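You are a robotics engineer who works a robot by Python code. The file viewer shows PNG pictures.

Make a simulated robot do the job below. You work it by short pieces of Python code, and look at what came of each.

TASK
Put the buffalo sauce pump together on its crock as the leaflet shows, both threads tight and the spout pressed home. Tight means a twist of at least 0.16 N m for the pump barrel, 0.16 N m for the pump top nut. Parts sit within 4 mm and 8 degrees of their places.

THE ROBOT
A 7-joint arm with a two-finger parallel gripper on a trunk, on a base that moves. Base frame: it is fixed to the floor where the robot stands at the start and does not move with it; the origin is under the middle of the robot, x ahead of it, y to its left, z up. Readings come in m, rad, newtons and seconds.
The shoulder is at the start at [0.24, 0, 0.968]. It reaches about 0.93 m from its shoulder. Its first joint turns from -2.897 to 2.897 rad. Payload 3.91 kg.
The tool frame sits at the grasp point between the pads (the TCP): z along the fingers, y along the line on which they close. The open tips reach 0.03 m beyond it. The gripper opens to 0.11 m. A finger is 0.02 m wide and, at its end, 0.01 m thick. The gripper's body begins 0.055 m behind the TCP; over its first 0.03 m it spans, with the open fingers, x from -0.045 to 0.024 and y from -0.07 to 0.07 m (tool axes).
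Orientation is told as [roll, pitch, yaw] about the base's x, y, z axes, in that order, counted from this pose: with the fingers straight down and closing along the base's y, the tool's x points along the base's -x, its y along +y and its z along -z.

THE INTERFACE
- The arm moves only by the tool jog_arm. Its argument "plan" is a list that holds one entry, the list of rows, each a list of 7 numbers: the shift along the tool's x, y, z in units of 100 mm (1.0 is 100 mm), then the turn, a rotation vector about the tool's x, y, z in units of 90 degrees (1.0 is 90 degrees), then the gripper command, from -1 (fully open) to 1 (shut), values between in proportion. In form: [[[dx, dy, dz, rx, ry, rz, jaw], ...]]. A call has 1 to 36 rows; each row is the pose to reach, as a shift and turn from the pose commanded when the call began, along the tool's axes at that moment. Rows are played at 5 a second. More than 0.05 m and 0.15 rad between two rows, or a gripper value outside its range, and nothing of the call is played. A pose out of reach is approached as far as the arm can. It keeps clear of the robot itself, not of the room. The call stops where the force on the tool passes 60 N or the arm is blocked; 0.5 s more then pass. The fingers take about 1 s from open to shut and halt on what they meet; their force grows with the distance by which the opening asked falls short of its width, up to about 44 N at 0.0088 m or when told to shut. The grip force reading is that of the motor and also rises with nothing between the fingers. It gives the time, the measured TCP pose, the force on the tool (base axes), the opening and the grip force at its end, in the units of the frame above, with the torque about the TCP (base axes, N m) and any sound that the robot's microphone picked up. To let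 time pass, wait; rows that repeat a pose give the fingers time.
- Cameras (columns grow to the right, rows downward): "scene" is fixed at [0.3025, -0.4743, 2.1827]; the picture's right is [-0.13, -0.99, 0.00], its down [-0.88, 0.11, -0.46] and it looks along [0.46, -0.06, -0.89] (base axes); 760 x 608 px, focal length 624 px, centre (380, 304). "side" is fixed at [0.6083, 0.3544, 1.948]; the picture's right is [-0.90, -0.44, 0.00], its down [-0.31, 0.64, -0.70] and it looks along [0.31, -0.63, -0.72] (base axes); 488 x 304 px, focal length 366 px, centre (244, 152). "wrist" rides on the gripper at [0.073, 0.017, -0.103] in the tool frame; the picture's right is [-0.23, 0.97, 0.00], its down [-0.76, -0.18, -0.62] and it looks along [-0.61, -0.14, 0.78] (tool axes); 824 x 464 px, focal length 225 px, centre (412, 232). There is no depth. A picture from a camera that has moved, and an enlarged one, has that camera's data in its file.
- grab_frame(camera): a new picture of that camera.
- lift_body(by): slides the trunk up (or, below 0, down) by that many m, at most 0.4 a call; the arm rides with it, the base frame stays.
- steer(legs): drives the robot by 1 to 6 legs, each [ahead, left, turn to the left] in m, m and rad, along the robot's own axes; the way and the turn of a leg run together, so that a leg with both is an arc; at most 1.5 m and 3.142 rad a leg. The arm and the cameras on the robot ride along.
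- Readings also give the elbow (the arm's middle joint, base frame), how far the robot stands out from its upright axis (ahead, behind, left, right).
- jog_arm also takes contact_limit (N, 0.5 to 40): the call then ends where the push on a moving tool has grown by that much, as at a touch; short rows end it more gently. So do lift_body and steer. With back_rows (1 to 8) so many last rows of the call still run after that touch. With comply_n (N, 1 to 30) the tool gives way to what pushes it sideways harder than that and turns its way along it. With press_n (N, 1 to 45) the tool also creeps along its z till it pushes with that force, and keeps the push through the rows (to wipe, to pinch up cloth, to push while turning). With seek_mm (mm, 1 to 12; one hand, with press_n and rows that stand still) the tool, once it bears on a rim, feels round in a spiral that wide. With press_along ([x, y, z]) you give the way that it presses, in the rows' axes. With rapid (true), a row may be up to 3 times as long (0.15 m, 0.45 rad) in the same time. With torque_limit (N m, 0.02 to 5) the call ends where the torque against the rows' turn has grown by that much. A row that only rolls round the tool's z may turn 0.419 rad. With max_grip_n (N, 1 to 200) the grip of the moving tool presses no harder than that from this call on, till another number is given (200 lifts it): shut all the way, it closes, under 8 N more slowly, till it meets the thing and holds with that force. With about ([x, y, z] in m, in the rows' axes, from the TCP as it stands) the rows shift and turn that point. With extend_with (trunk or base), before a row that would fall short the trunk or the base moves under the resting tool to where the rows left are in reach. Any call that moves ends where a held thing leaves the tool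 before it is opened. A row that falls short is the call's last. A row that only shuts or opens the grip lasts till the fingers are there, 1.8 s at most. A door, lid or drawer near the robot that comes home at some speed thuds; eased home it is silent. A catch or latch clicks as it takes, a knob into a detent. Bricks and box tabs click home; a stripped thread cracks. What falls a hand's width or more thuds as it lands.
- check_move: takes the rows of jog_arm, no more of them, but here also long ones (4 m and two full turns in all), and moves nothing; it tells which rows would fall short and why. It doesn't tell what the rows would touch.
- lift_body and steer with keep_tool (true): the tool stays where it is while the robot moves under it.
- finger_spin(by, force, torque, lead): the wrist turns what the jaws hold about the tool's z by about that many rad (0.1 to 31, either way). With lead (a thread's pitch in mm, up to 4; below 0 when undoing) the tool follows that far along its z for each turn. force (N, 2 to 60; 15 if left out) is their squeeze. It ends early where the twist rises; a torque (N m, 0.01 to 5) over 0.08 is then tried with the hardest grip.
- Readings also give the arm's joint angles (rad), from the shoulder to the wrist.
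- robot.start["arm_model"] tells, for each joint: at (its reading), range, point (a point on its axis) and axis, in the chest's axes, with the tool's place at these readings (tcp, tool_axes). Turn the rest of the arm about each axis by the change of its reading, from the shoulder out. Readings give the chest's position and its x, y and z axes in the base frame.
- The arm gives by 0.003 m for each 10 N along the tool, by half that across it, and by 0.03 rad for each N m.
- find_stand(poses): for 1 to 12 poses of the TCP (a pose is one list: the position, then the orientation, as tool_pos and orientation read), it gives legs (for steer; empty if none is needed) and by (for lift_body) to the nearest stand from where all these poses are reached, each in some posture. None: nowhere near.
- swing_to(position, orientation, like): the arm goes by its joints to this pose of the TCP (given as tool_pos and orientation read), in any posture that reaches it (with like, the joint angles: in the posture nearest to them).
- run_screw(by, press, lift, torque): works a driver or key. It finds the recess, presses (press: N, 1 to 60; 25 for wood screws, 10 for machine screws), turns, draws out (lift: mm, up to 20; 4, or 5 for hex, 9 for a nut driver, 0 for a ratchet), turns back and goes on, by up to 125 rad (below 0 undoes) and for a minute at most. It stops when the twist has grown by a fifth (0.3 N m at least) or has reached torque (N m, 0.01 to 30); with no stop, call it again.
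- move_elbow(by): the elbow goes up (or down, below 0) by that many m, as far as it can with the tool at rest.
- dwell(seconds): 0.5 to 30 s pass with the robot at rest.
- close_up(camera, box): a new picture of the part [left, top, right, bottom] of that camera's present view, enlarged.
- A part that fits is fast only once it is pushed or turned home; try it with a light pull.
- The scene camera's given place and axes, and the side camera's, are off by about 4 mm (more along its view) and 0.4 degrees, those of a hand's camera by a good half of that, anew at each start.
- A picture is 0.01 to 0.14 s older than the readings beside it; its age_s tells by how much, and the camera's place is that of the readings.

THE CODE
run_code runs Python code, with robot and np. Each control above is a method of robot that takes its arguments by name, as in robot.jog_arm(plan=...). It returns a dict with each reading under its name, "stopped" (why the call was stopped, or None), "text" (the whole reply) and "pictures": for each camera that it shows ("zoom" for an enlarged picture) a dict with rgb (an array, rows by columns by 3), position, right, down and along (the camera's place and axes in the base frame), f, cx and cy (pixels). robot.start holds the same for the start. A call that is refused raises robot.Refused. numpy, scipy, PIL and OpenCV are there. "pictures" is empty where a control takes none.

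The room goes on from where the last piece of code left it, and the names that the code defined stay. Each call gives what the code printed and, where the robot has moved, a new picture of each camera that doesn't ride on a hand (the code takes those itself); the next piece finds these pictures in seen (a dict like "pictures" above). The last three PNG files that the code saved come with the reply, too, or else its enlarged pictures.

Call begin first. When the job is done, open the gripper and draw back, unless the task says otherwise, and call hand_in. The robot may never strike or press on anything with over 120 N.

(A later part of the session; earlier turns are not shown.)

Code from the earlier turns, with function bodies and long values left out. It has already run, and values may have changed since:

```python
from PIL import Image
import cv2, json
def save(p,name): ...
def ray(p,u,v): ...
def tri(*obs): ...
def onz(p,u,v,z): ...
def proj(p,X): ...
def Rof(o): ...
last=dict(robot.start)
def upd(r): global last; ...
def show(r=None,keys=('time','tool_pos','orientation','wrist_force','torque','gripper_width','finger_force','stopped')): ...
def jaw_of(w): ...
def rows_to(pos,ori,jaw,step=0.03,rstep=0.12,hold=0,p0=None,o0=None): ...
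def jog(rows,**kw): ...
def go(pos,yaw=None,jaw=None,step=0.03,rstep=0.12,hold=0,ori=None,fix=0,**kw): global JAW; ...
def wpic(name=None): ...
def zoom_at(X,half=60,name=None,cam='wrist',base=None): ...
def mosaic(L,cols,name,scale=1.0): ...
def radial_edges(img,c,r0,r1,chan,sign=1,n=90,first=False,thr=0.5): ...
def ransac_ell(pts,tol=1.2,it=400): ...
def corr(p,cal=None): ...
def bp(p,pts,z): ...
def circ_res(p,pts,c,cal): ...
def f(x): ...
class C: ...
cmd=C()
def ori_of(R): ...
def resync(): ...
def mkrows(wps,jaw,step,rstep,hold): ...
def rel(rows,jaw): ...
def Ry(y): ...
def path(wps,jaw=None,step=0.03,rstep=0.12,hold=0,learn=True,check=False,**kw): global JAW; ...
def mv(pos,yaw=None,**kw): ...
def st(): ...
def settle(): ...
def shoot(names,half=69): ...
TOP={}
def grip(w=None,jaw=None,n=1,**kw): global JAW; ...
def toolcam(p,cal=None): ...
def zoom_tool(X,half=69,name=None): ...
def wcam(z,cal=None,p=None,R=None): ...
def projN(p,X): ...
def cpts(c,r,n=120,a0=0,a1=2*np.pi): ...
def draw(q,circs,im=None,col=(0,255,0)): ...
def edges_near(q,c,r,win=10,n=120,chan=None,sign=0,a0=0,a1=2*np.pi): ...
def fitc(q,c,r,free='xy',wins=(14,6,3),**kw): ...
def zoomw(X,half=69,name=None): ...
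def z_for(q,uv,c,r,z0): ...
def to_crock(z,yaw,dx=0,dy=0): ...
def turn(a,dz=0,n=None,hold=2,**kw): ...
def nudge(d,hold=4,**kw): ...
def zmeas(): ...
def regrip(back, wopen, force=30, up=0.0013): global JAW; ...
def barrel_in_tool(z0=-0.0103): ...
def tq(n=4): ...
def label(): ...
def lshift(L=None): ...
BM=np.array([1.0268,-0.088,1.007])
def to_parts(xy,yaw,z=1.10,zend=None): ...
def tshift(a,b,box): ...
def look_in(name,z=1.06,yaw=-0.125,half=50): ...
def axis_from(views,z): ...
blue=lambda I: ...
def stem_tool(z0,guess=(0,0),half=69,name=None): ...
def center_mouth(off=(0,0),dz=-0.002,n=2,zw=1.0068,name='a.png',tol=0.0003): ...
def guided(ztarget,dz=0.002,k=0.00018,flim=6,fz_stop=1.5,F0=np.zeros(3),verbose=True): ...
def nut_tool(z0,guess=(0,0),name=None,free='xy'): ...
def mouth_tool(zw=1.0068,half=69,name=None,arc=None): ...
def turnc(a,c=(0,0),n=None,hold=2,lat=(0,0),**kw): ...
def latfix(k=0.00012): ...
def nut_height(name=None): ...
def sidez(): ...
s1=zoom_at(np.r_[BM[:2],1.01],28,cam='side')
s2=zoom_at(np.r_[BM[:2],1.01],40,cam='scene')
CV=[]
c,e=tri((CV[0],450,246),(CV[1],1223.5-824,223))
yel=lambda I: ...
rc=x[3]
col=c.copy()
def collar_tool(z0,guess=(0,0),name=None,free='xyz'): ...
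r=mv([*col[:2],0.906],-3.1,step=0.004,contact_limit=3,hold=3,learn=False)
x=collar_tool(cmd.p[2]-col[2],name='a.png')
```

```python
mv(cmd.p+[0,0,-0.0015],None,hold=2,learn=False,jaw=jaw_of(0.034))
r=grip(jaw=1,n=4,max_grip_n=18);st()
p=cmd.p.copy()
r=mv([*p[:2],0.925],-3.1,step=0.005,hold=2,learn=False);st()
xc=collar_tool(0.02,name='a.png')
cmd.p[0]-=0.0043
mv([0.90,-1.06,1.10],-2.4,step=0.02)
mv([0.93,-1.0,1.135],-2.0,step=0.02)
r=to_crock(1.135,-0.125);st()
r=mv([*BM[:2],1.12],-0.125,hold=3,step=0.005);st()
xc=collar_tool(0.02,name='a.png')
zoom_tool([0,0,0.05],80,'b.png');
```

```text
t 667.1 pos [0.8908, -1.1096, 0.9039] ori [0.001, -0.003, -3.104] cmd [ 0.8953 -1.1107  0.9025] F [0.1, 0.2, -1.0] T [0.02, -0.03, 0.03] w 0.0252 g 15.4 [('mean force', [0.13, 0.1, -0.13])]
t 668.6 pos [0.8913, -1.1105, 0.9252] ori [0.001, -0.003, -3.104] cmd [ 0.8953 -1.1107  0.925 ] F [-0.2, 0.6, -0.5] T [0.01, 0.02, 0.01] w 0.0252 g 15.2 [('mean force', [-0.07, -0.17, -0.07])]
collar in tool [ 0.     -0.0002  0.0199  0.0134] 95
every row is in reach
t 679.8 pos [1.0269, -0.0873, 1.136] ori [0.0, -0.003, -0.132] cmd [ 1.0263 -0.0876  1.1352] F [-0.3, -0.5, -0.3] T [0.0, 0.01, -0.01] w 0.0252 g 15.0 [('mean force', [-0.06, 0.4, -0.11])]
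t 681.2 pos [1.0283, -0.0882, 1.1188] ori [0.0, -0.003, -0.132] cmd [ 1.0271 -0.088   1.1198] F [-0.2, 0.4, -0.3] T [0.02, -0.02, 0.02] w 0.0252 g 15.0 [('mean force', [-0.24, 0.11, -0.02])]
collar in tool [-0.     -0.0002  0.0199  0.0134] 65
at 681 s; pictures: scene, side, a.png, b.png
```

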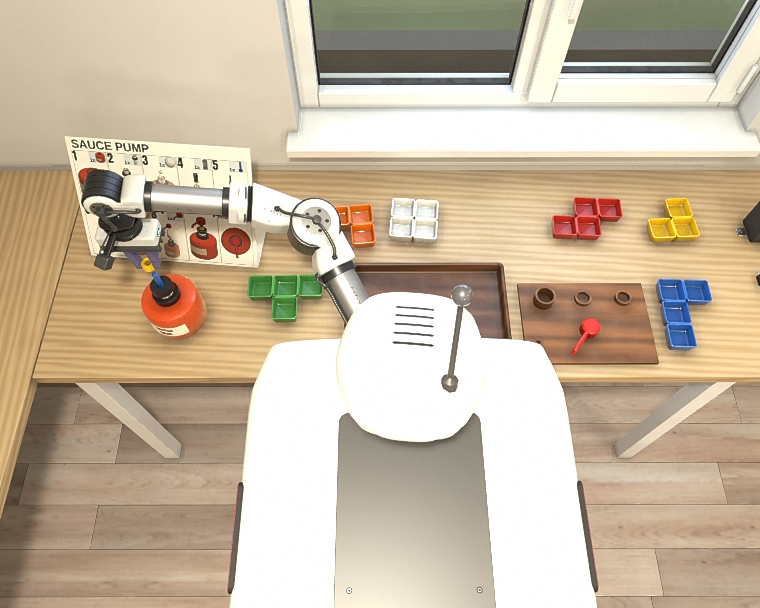

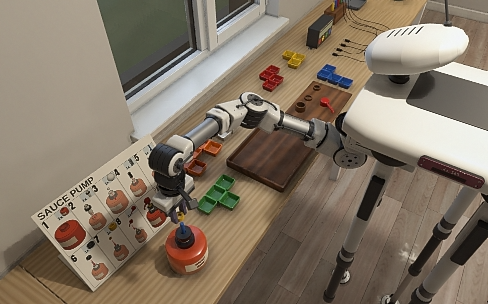

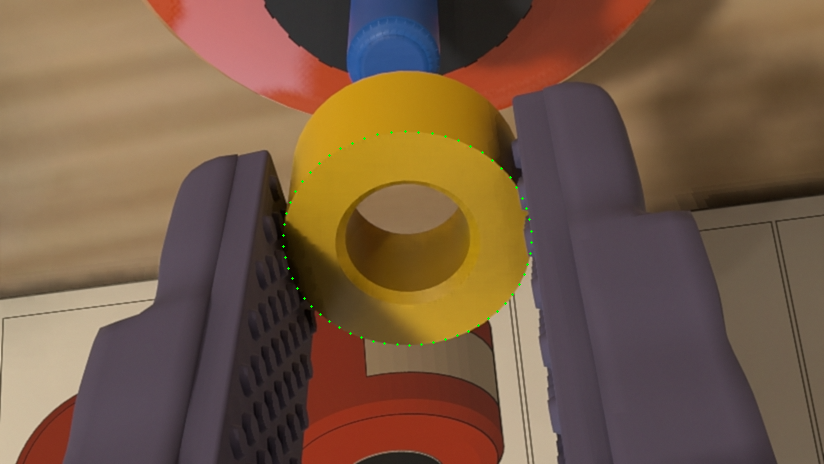

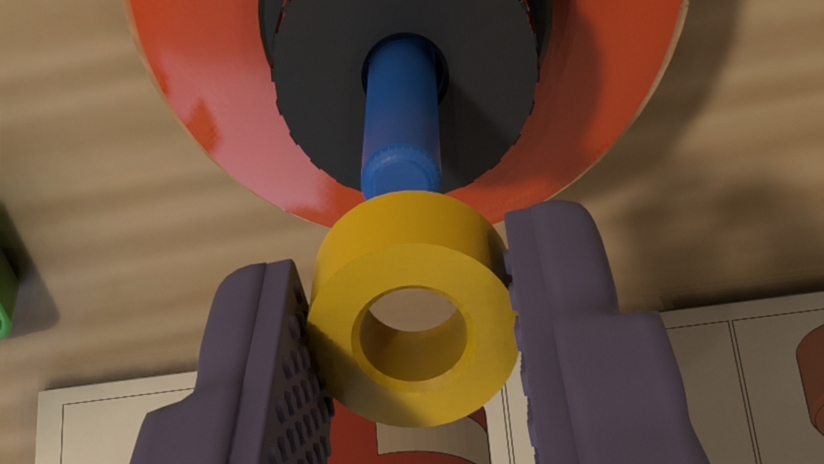

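```python
def nut_stem(name=None,arc=(np.pi/2+0.25,1.5*np.pi+0.1),ztip=1.0575,stem=True,half=80,narc=(0,2*np.pi)):
    zt=last['tool_pos'][2]
    q=zoom_tool([0,0,zt-1.025],half);t=toolcam(q)
    xn,E,n=fitc(t,[0,0,zt-1.012],0.0242,'xyz',wins=(22,8,3),sign=1,chan=lambda I:I[...,0],a0=narc[0],a1=narc[1],n=200)
    L=[(xn,xn[3])];xs=None
    if stem:
        xs,E,ns=fitc(t,[xn[0],xn[1],xn[2]-(ztip-1.012)],0.006,'xy',wins=(16,8,3),sign=-1,chan=blue,a0=arc[0],a1=arc[1]);L.append((xs,xs[3]))
        print('nut',xn,n,'stem',xs,ns,'stem-nut world',cmd.R@(xs[:3]-xn[:3]),'nut z',zt-xn[2])
    else: print('nut',xn,n,'nut z',zt-xn[2])
    im=draw(t,L)
    if name: mosaic([im],1,name)
    return xn,xs,im
ims=[]
for yw in (-1.7,-0.125):
    mv([BM[0]-0.001,BM[1]-0.0015,1.137],yw,hold=3,learn=False);st()
    xn,xs,im=nut_stem();ims.append(im)
mosaic(ims,2,'a.png')
```

```text
t 684.7 pos [1.0283, -0.0881, 1.1376] ori [-0.003, 0.002, -1.697] cmd [ 1.0258 -0.0895  1.137 ] F [1.1, -0.2, -0.4] T [0.02, 0.0, 0.01] w 0.0252 g 14.9 [('mean force', [0.22, 0.1, 0.11])]
nut [ 0.0019 -0.0009  0.1238  0.0242] 95 stem [ 0.0009 -0.0015  0.0783  0.006 ] 112 stem-nut world [-0.0008 -0.0009  0.0455] nut z 1.0138263538541084
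t 688.2 pos [1.0284, -0.0904, 1.1364] ori [-0.003, 0.004, -0.124] cmd [ 1.0258 -0.0895  1.137 ] F [0.2, -0.7, 0.7] T [0.02, -0.01, 0.0] w 0.0252 g 14.8 [('mean force', [0.11, 0.15, -0.07])]
nut [0.0023 0.0021 0.1227 0.0242] 89 stem [0.0022 0.0011 0.0772 0.006 ] 107 stem-nut world [-0.0001 -0.0009  0.0455] nut z 1.0136793323932416
at 688 s; pictures: scene, side, a.png
```

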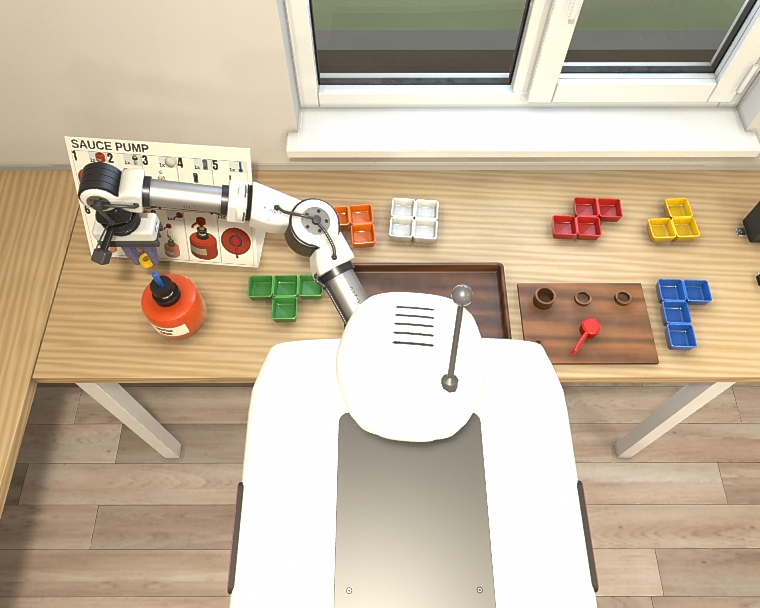

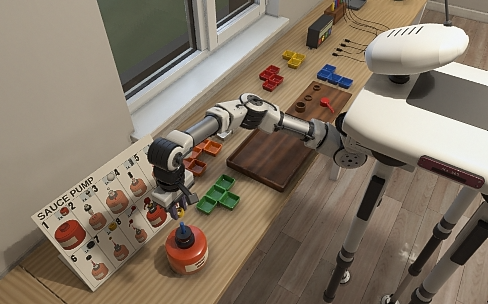

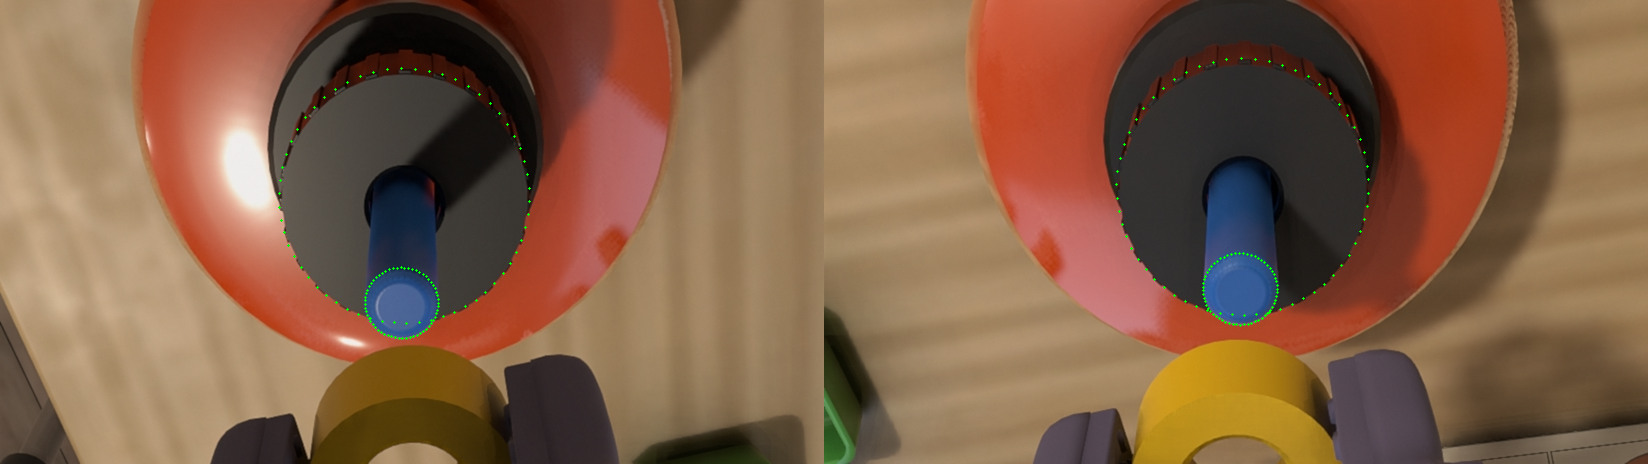

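```python
x=stem_tool(last['tool_pos'][2]-1.058,(0.0015,0.001))
p=cmd.p+cmd.R@np.r_[x[:2]-xc[:2],0]
mv([*p[:2],1.132],None,hold=3,step=0.002,learn=False);st()
x=stem_tool(last['tool_pos'][2]-1.058,name='a.png')
p=cmd.p+cmd.R@np.r_[(x[:2]-xc[:2])*0.7,0]
mv([*p[:2],1.098],None,hold=3,step=0.003,learn=False);st()
nut_stem('a.png',stem=False)
s1=zoom_at(np.r_[BM[:2],1.06],20,cam='side');s2=zoom_at(np.r_[BM[:2],1.06],30,cam='scene')
mosaic([s2,cv2.resize(s1['rgb'],None,fx=2,fy=2)],2,'b.png')
r=mv([*p[:2],1.076],None,hold=4,step=0.001,learn=False,contact_limit=2.5);st()
zoom_tool([0,0,0.025],60,'c.png');
```

```text
stem in tool [0.0017 0.0011 0.0784 0.006 ] 110
t 689.5 pos [1.0275, -0.0885, 1.1325] ori [-0.001, 0.004, -0.125] cmd [ 1.0243 -0.088   1.132 ] F [0.0, 0.4, 0.4] T [0.02, 0.03, 0.02] w 0.0252 g 15.0 [('mean force', [-0.05, 0.18, 0.13])]
stem in tool [0.0007 0.0001 0.0745 0.006 ] 88
t 692.6 pos [1.0259, -0.0872, 1.0967] ori [-0.001, 0.004, -0.125] cmd [ 1.0238 -0.0877  1.098 ] F [-0.3, 0.3, -0.4] T [0.0, -0.01, 0.02] w 0.0252 g 14.8 [('mean force', [-0.25, -0.15, -0.37])]
nut [-0.0001  0.0005  0.0836  0.0242] 92 nut z 1.0130996861485755
t 698.0 pos [1.0251, -0.0876, 1.0763] ori [-0.001, 0.004, -0.125] cmd [ 1.0238 -0.0877  1.076 ] F [0.4, -0.5, 0.0] T [-0.01, 0.01, 0.0] w 0.0252 g 14.7 [('mean force', [0.15, -0.02, -0.18])]
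at 698 s; pictures: scene, side, a.png, b.png, c.png
```

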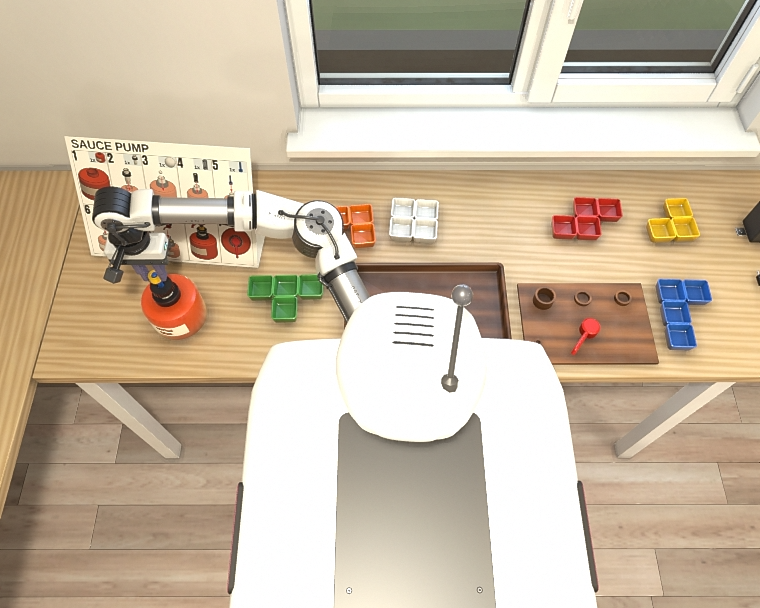

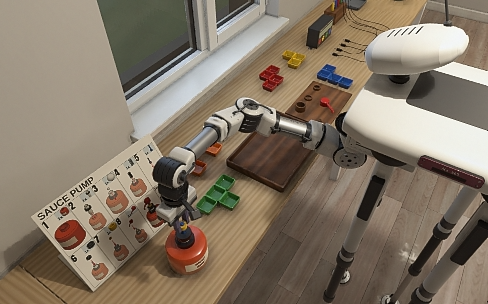

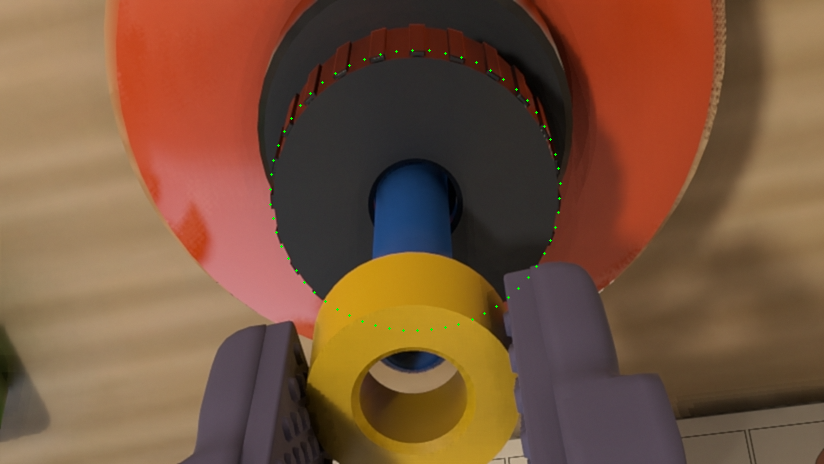

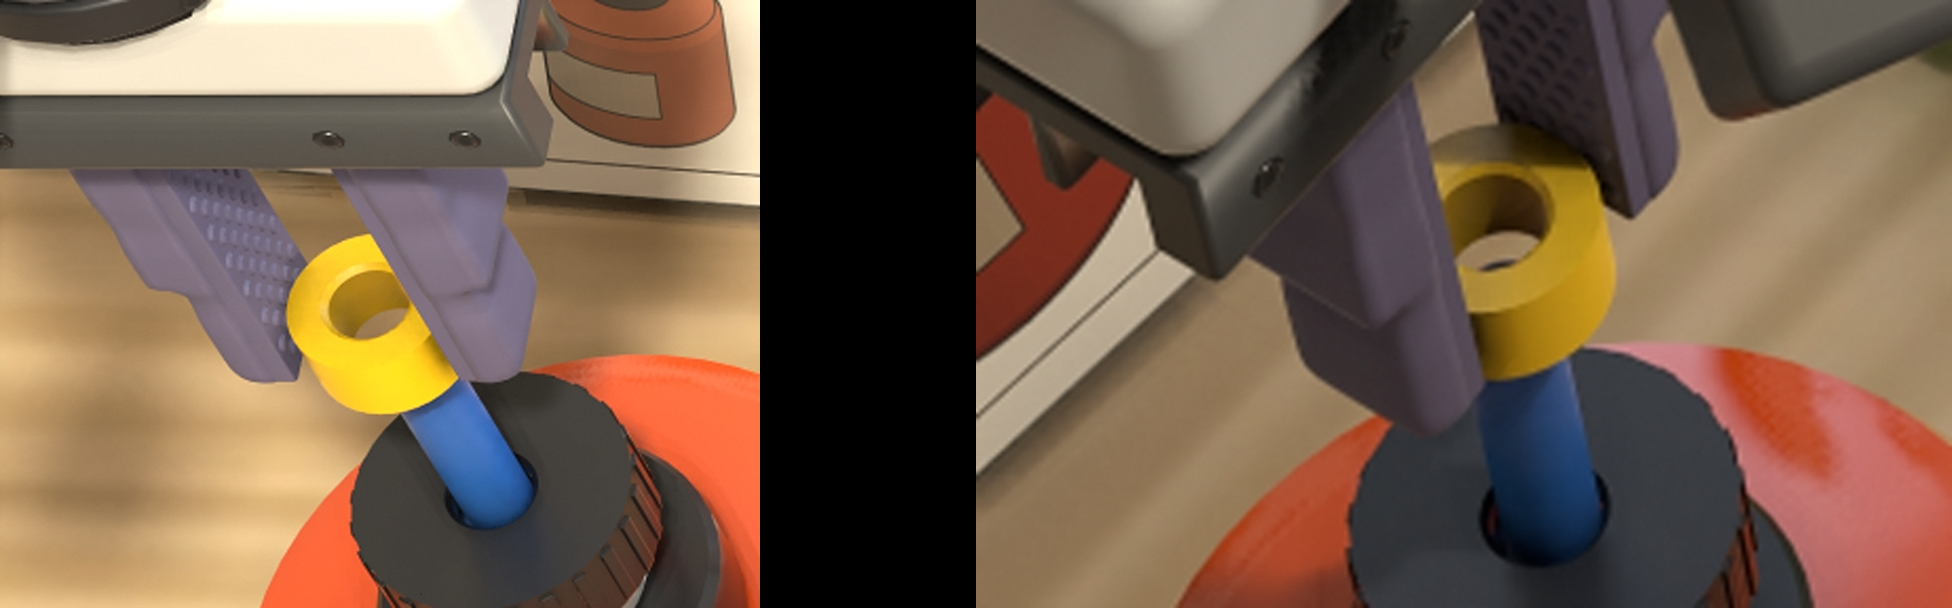

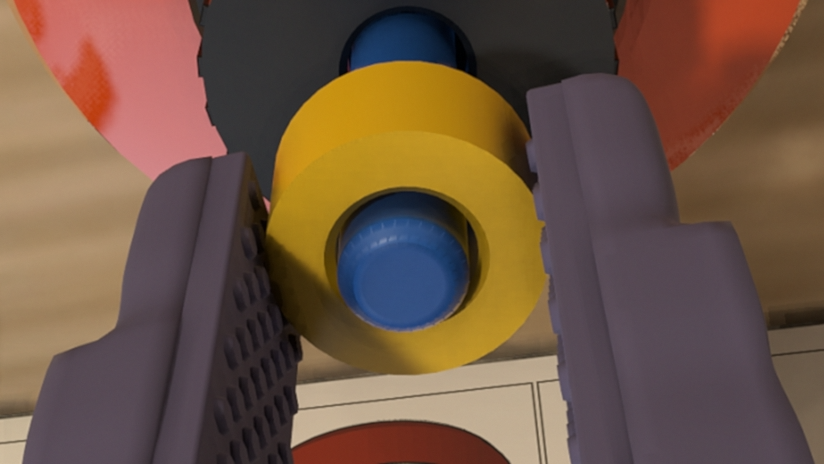

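```python
r=mv([*p[:2],1.050],None,hold=3,step=0.002,learn=False,contact_limit=2.5);st()
r=guided(1.042,dz=0.0015,flim=5,fz_stop=1.0)
grip(0.042,n=4);st()
mv([*cmd.p[:2],1.11],None,step=0.008,hold=2)
zoomw([*BM[:2],1.03],70,'a.png')
s1=zoom_at(np.r_[BM[:2],1.02],24,cam='side');s2=zoom_at(np.r_[BM[:2],1.02],36,cam='scene')
mosaic([s2,cv2.resize(s1['rgb'],None,fx=2,fy=2)],2,'b.png')
```

```text
t 701.4 pos [1.0257, -0.0875, 1.0505] ori [-0.001, 0.004, -0.125] cmd [ 1.0238 -0.0877  1.05  ] F [0.1, 0.8, -0.9] T [-0.02, 0.0, 0.0] w 0.0252 g 14.5 [('mean force', [0.08, -0.13, 0.02])]
[ 1.0238 -0.0877  1.0485] [1.0252, -0.0869, 1.0502] [0.29, 0.17, -0.07] [0.02, -0.01, -0.01] 
[ 1.0238 -0.0877  1.047 ] [1.0257, -0.0868, 1.0471] [0.17, 0.16, 0.39] [-0.01, 0.02, -0.01] 
[ 1.0238 -0.0877  1.0455] [1.0256, -0.0868, 1.0468] [0.26, 0.17, 2.55] [0.04, -0.06, -0.02] 
t 707.0 pos [1.0252, -0.0875, 1.0461] ori [-0.001, 0.002, -0.125] cmd [ 1.0238 -0.0877  1.0455] F [-0.7, 0.6, 0.3] T [0.0, 0.02, 0.02] w 0.0424 g 0.0 [('mean force', [0.24, -0.03, 0.69])]
at 709 s; pictures: scene, side, a.png, b.png
```

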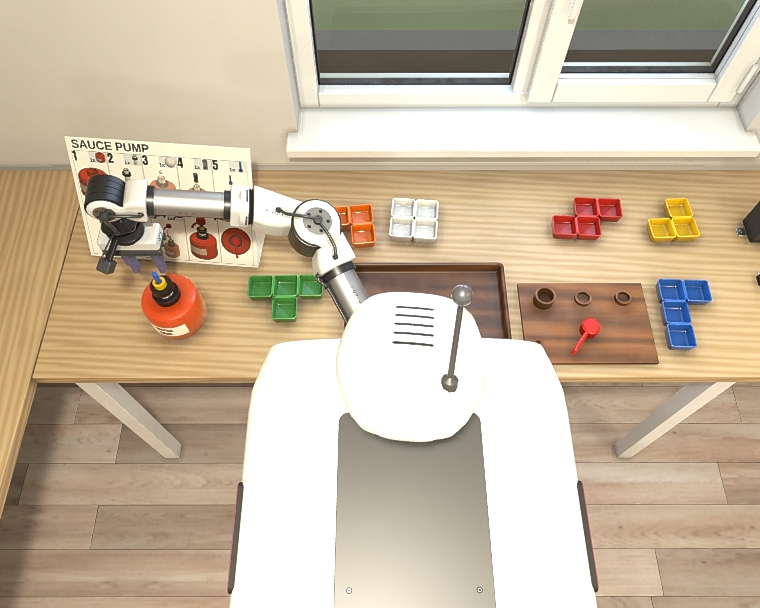

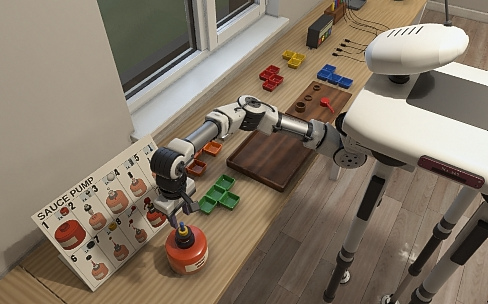

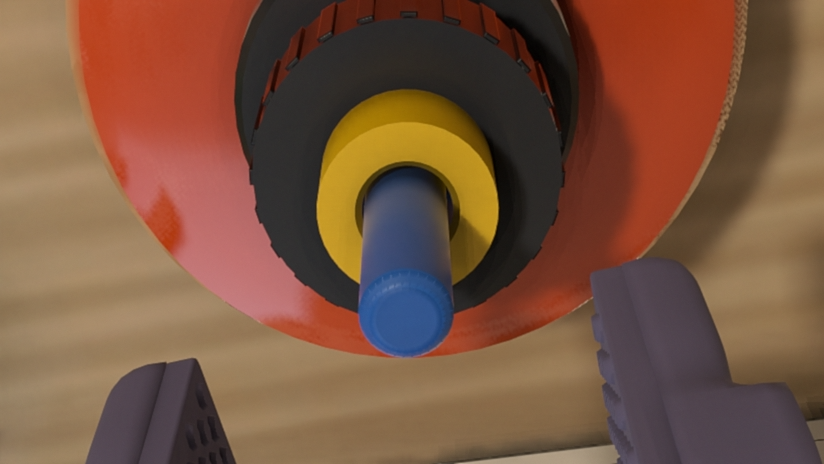

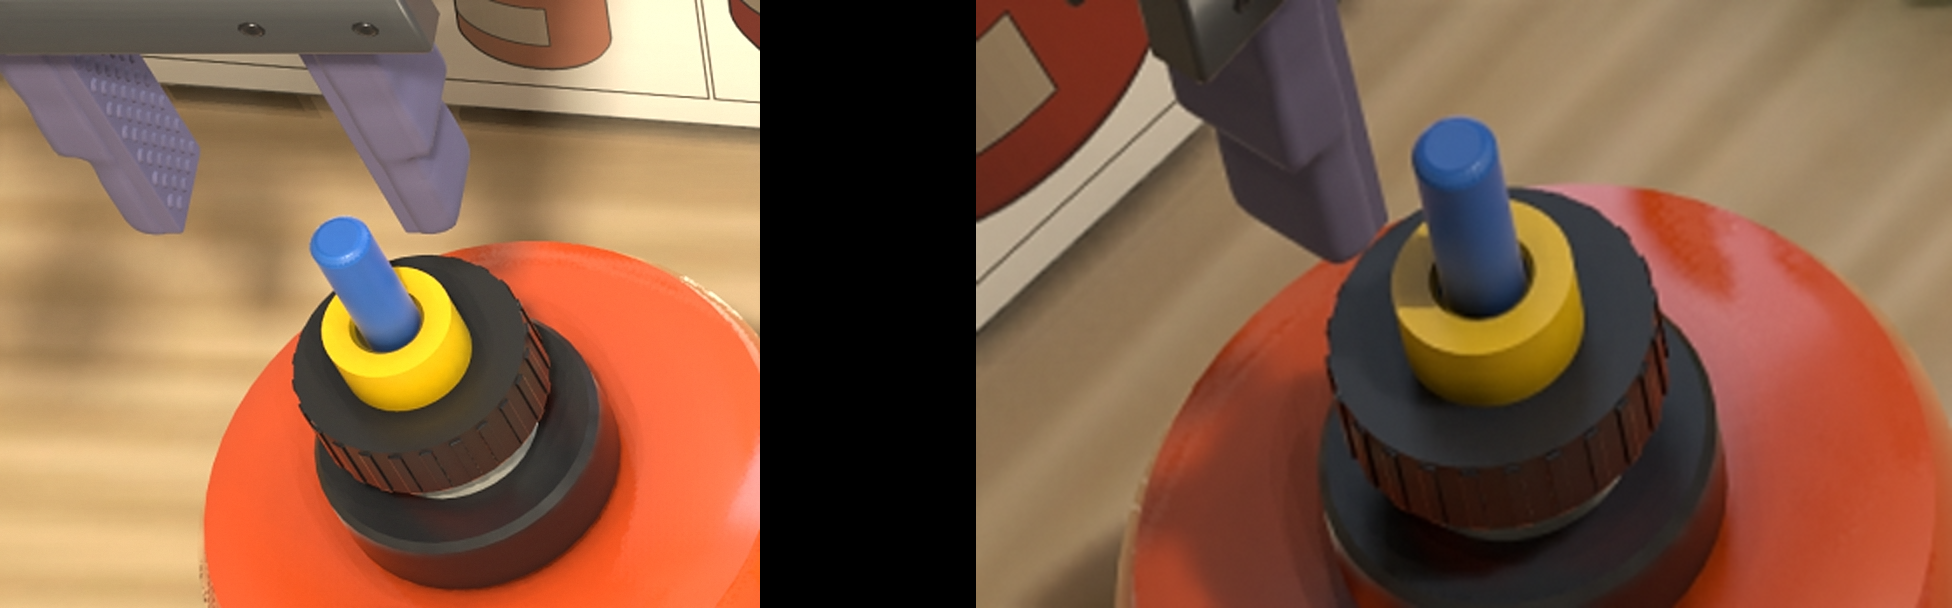

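```python
resync();cmd.R=Ry(-0.125)
mv([0.93,-0.075,1.11],-0.125,step=0.02)
r=mv([0.90,-0.072,1.0],-0.125,step=0.015,hold=3,check=True);st()
LB=zoomw([0.96,-0.08,0.915],110,'a.png')
zl=robot.close_up(camera='scene',box=[172,200,262,272])['pictures']['zoom'];save(zl,'b.png')
zf=robot.close_up(camera='scene',box=[55,125,285,275])['pictures']['zoom']
```

```text
every row is in reach
t 713.0 pos [0.9008, -0.0746, 0.9996] ori [-0.001, 0.0, -0.126] cmd [ 0.9003 -0.0729  0.9999] F [0.1, 0.5, 0.0] T [0.01, -0.01, 0.0] w 0.0424 g 0.0 [('mean force', [0.05, 0.15, -0.38])]
at 713 s; pictures: scene, side, a.png, b.png
```

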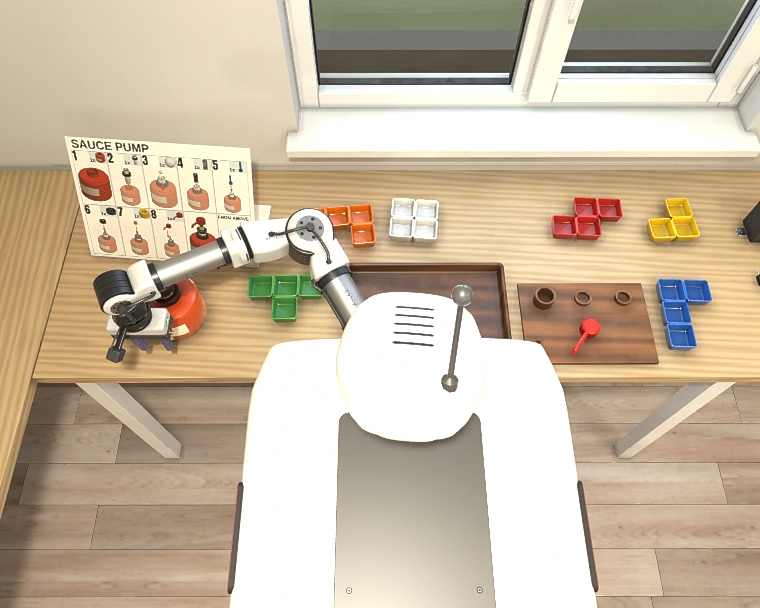

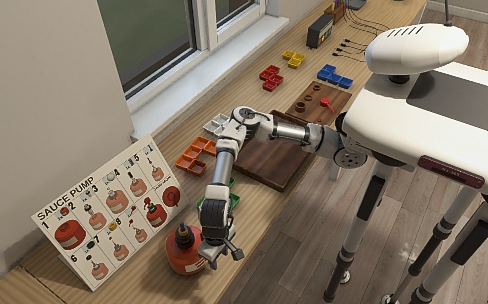

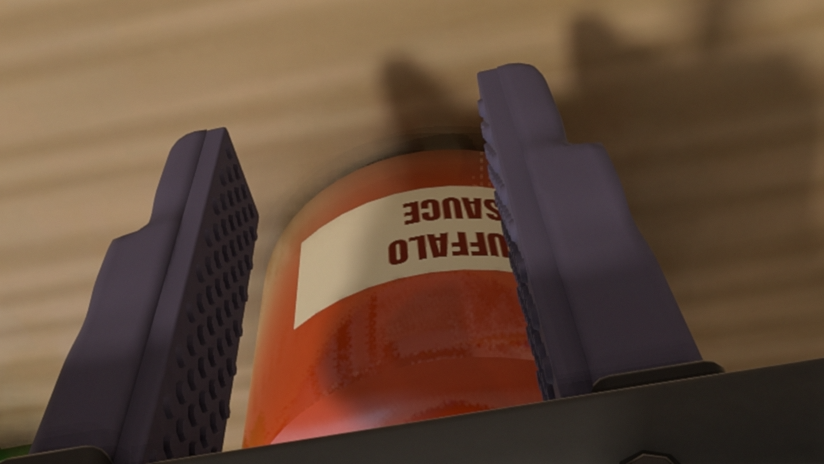

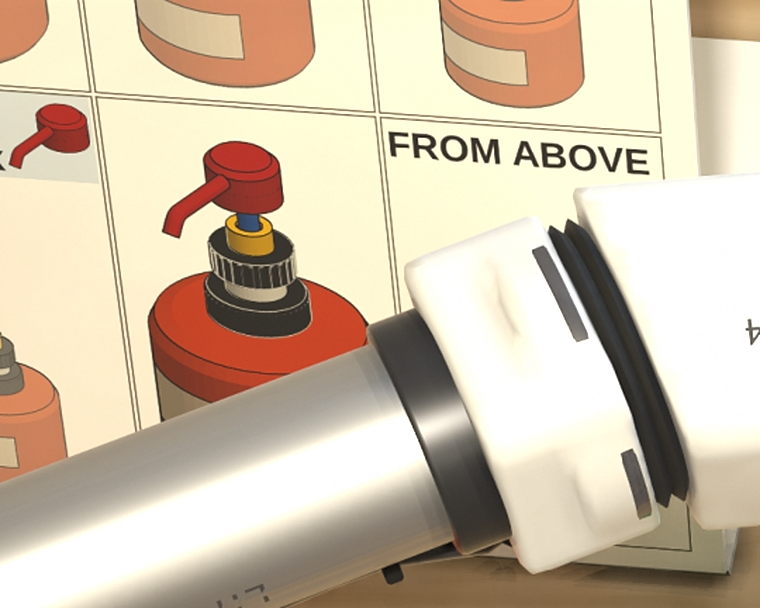

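```python
r=mv([0.90,-0.072,1.03],-0.125,step=0.015,hold=4,jaw=-1);st()
LB=zoomw([0.975,-0.08,0.905],110,'a.png')
mv([0.90,-0.10,1.135],-0.125,step=0.02)
r=to_parts(TOP['spout'],-1.9,z=1.135,zend=1.04);st();print(r['joint angles'])
zl=robot.close_up(camera='scene',box=[172,200,262,272])['pictures']['zoom'];save(zl,'b.png')
zc2=robot.close_up(camera='scene',box=[125,265,225,345])['pictures']['zoom']
zd2=robot.close_up(camera='side',box=[150,215,230,285])['pictures']['zoom']
mosaic([zc2,cv2.resize(zd2['rgb'],None,fx=2,fy=2)],2,'c.png')
```

```text
t 714.5 pos [0.9011, -0.0701, 1.0316] ori [0.001, 0.003, -0.124] cmd [ 0.9003 -0.0715  1.0304] F [0.3, 0.3, 0.3] T [-0.01, 0.0, 0.01] w 0.11 g 0.0 [('mean force', [0.05, 0.08, 0.06])]
every row is in reach
t 723.1 pos [0.8679, -1.0293, 1.039] ori [-0.003, 0.003, -1.899] cmd [ 0.8664 -1.0301  1.0398] F [-0.2, -0.2, 1.0] T [0.02, 0.02, -0.01] w 0.11 g 0.0 []
[1.906, 1.792, -1.382, 1.662, -1.328, 1.738, -1.567]
at 723 s; pictures: scene, side, a.png, b.png, c.png
```

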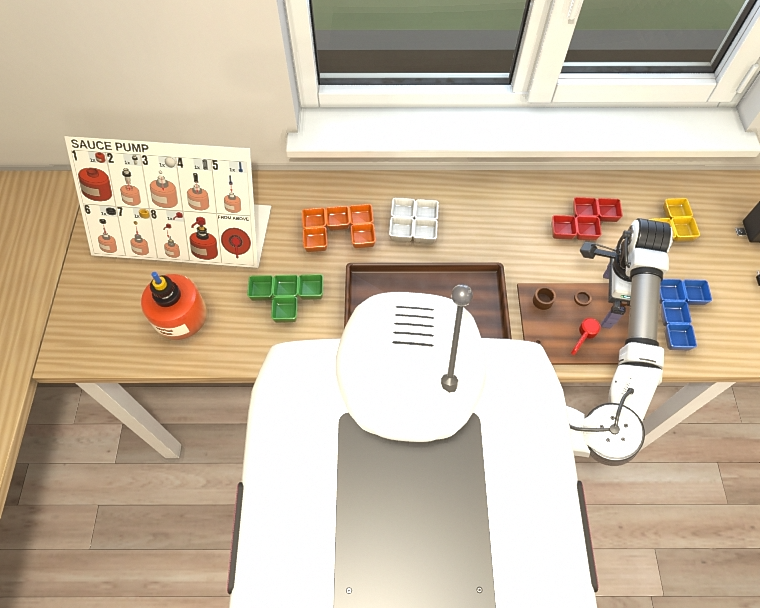

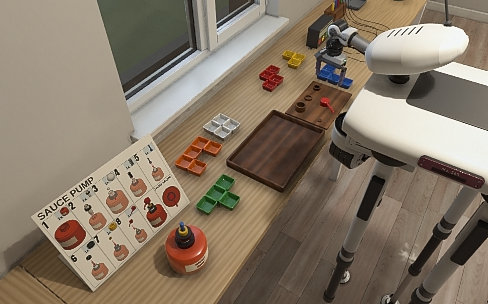

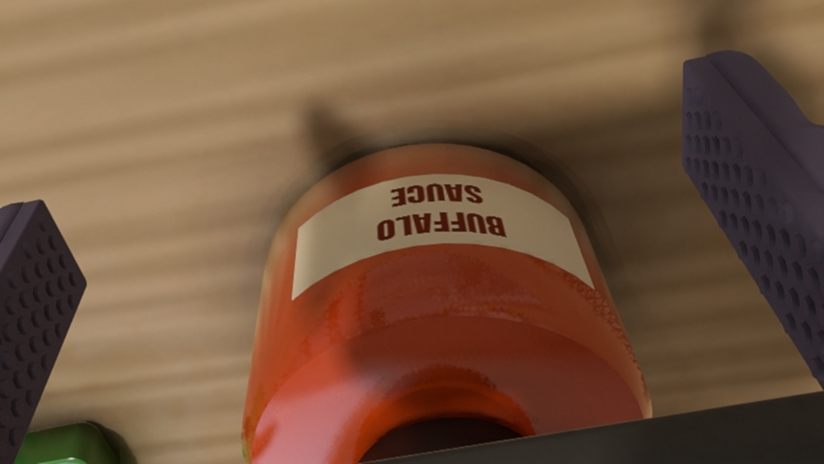

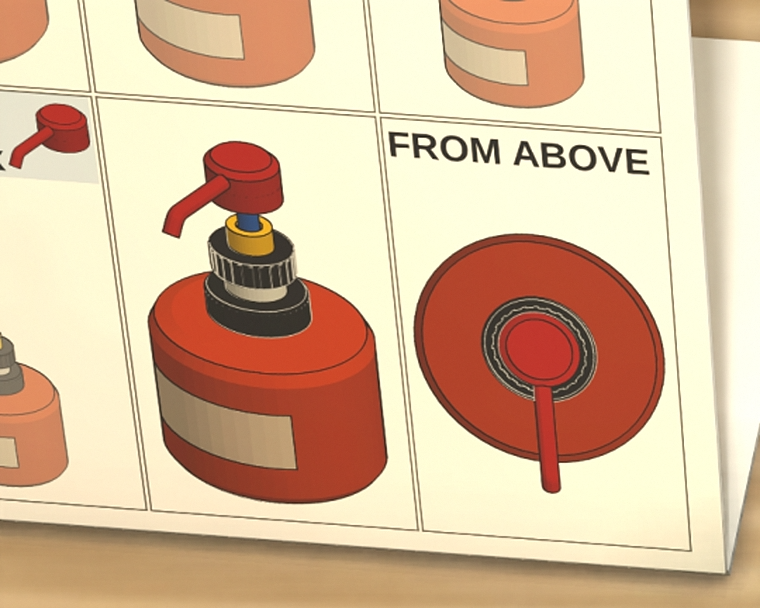

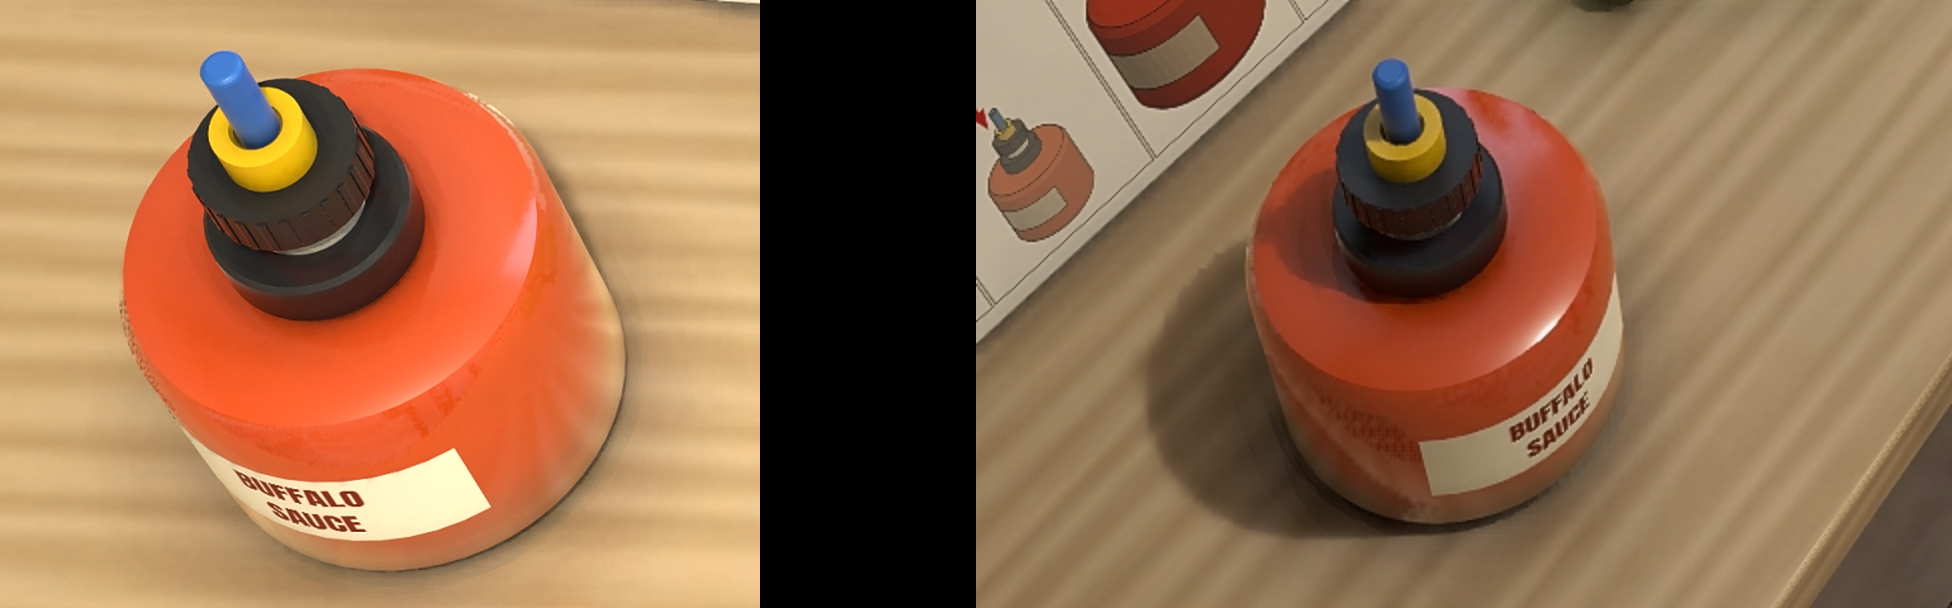

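```python
c0=np.array([1.0265,-0.088])
def sil(q,uv):
    o,d=ray(q,*uv);n=np.array([-d[1],d[0]]);n/=np.linalg.norm(n);return n@(c0-o[:2])
print('R',sil(LB,(248,380)),sil(LB,(640,370)))
Rk=(abs(sil(LB,(248,380)))+abs(sil(LB,(640,370))))/2
def cyl(q,uv,R):
    o,d=ray(q,*uv);a=d[:2]@d[:2];b=2*d[:2]@(o[:2]-c0);cc=(o[:2]-c0)@(o[:2]-c0)-R*R
    t=(-b-np.sqrt(b*b-4*a*cc))/(2*a);X=o+t*d;return np.degrees(np.arctan2(*(X[:2]-c0)[::-1]))%360,X[2]
for nm,uv in dict(Lb=(298,229),Lt=(292,299),Rb=(568,218),Rt=(594,289),B=(505,227),O=(377,231),S=(483,193),E=(391,197)).items(): print(nm,cyl(LB,uv,Rk))
# flatten the leaflet's last two panels
src=np.float32([[96,98],[661,137],[691,550],[152,510]])
for asp in (1.0,):
    Wd,Hh=1000,860
    H=cv2.getPerspectiveTransform(src,np.float32([[0,0],[Wd,0],[Wd,Hh],[0,Hh]]))
    flat=cv2.warpPerspective(zl['rgb'],H,(Wd+20,Hh),flags=cv2.INTER_CUBIC)
Image.fromarray(flat).save('a.png')
```

```text
R 0.06428896659733041 -0.0641810590535405
Lb (np.float64(207.58732817098323), np.float64(0.8910931038811988))
Lt (np.float64(207.48728338096765), np.float64(0.93043874086875))
Rb (np.float64(115.60959989819753), np.float64(0.8891743197713244))
Rt (np.float64(116.27556438324008), np.float64(0.9302353277735954))
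B (np.float64(144.34697845405003), np.float64(0.9193457139605101))
O (np.float64(179.38049885813007), np.float64(0.9192055843796557))
S (np.float64(148.45697965436875), np.float64(0.9010679505092614))
E (np.float64(174.82838545850143), np.float64(0.9017879166255924))
at 723 s; pictures: a.png
```

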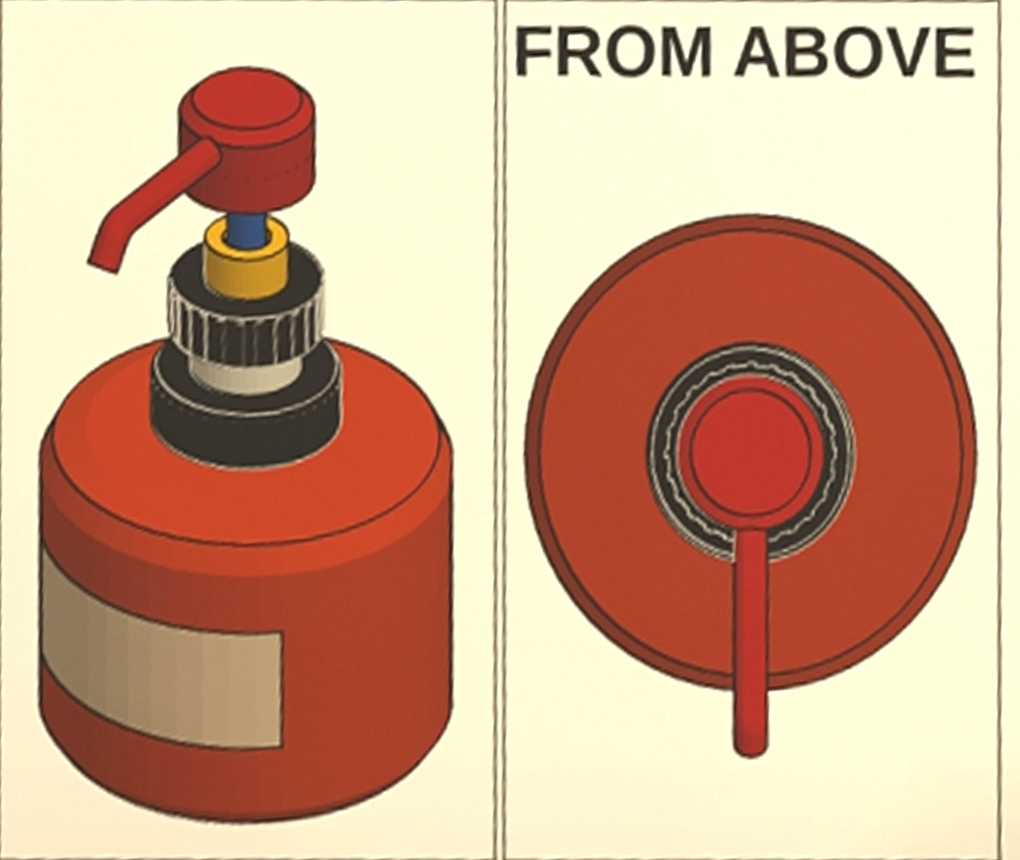

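```python
SV=[]
for yw in (-2.35,-3.91):
    r=mv([0.8661,-1.0303,0.96],yw,hold=3,check=True,step=0.02,jaw=-1);st();print(r['joint angles'])
    SV.append(zoomw([0.846,-1.011,0.888],95))
mosaic(SV,2,'a.png')
```

```text
every row is in reach
t 724.5 pos [0.8687, -1.0289, 0.9596] ori [-0.006, 0.001, -2.349] cmd [ 0.8665 -1.0301  0.9599] F [0.1, -0.4, 0.2] T [0.02, -0.01, -0.01] w 0.11 g 0.1 [('mean force', [0.1, 0.0, 0.04])]
[1.927, 1.719, -1.513, 1.738, -1.412, 1.607, -1.098]
every row is in reach
t 728.0 pos [0.8666, -1.03, 0.9577] ori [-0.001, -0.002, 2.377] cmd [ 0.8662 -1.0303  0.9596] F [0.7, 0.6, -0.9] T [-0.01, -0.02, 0.03] w 0.11 g 0.2 [('mean force', [-0.11, -0.22, -0.1])]
[1.93, 1.81, -1.59, 1.737, -1.337, 1.513, 0.438]
at 728 s; pictures: scene, side, a.png
```

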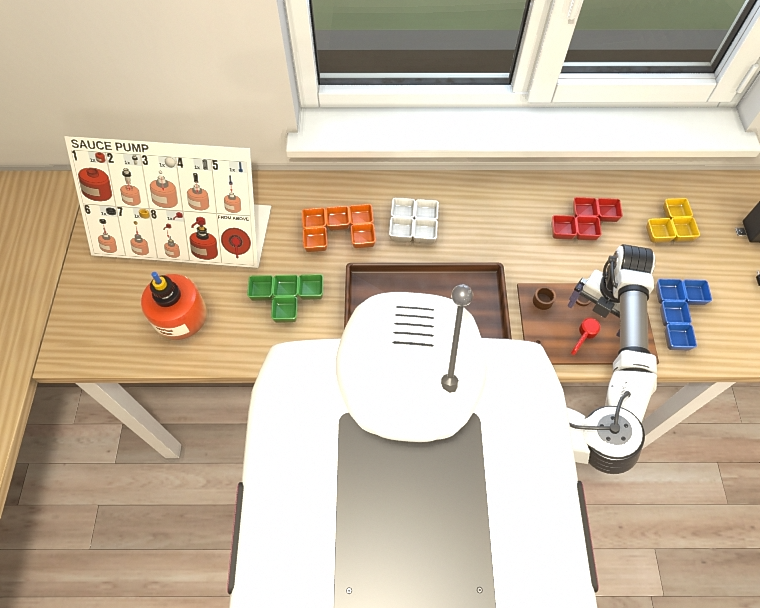

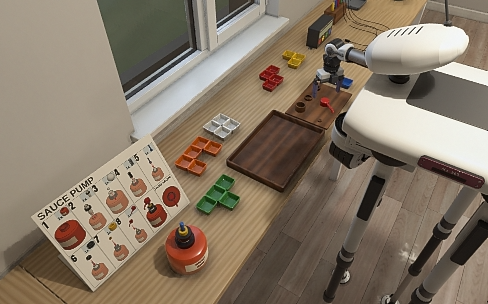

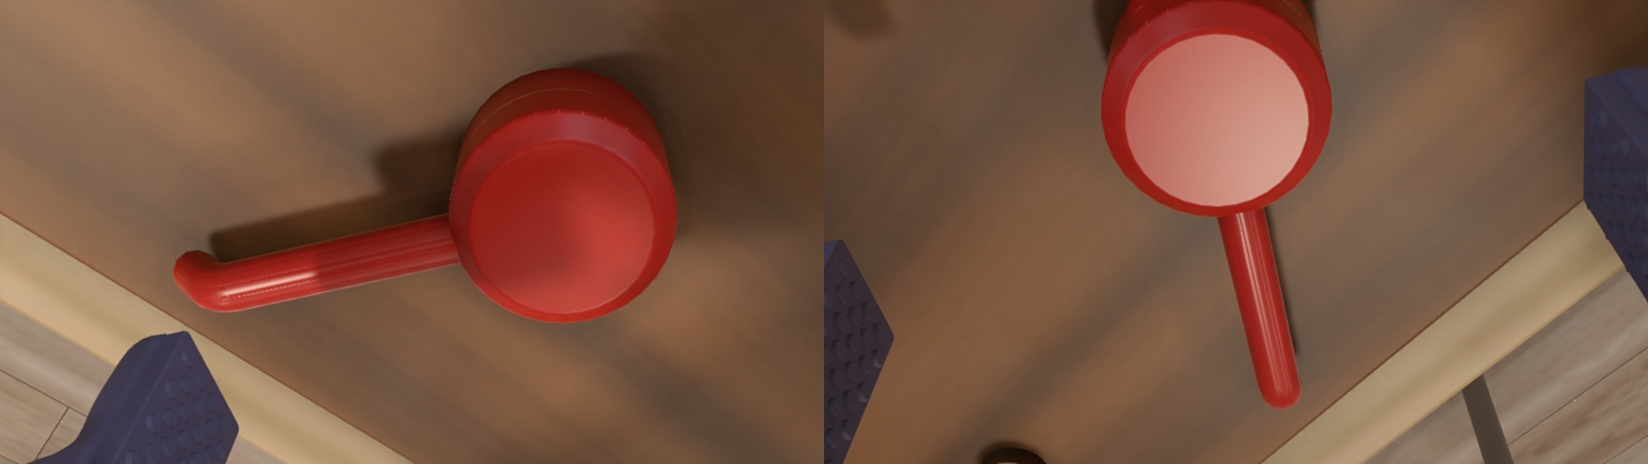

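```python
c,e=tri((SV[0],561,227),(SV[1],1217-824,120));print(c,e)
for q in SV:
    x,E,n=fitc(q,c,0.017,'xyr',wins=(10,5,3));print(x,n)
    x2,E,n=fitc(q,c-[0,0,0.004],0.021,'xyr',wins=(8,4,2));print(x2,n)
rt,rs=x[3],x2[3];spc=c.copy()
print('foot',z_for(SV[0],(562,68),c,rs,0.87))
for z in (0.886,0.889):
    a=bp(SV[0],np.array([[440,241],[240,285]],float),z);b=bp(SV[1],np.array([[1244-824,225],[1278-824,385]],float),z)
    print(z,[np.degrees(np.arctan2(*(P_[1,:2]-P_[0,:2])[::-1])) for P_ in (a,b)],[np.degrees(np.arctan2(*(P_[1,:2]-c[:2])[::-1])) for P_ in (a,b)])
def spout_tool(z0,guess=(0,0),name=None):
    q=zoom_tool([-0.012,0,z0+0.004],100);t=toolcam(q)
    x,E,n=fitc(t,[*guess,z0],rt,'xyz',wins=(14,6,3))
    print('spout top in tool',x,n)
    if name:
        im=draw(t,[(x,x[3]),(x[:3]+[0,0,0.004],rs)])
        for s_ in np.arange(0.022,0.07,0.004): cv2.circle(im,tuple(np.int32(proj(t,x[:3]+[-s_,0,0.0095]))),2,(0,255,255),-1)
        mosaic([im],1,name)
    return x,t
r=mv([*spc[:2],0.935],-3.91,hold=2,step=0.01,jaw=jaw_of(0.06),learn=False);st()
x,t=spout_tool(cmd.p[2]-spc[2],name='a.png')
```

```text
[ 0.8656 -1.0325  0.8967] [0.0003, 0.0003]
[ 0.8652 -1.0333  0.8967  0.0172] 80
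[ 0.865  -1.0336  0.8927  0.0213] 91
[ 0.8647 -1.0316  0.8967  0.0166] 120
[ 0.8648 -1.0316  0.8927  0.0213] 78
foot 0.8723769929394285
0.886 [np.float64(135.37259825293043), np.float64(134.86245821476157)] [np.float64(137.20472436734238), np.float64(135.03536660969218)]
0.889 [np.float64(135.37259825293057), np.float64(134.8624582147615)] [np.float64(136.08226992734603), np.float64(135.21235286644463)]
t 729.5 pos [0.8671, -1.0325, 0.935] ori [-0.001, -0.004, 2.377] cmd [ 0.8656 -1.0325  0.935 ] F [-0.2, -0.7, 1.0] T [-0.01, -0.01, 0.0] w 0.0902 g 0.1 [('mean force', [0.07, 0.03, -0.2])]
spout top in tool [-0.0015 -0.0002  0.0378  0.0166] 96
at 730 s; pictures: scene, side, a.png
```

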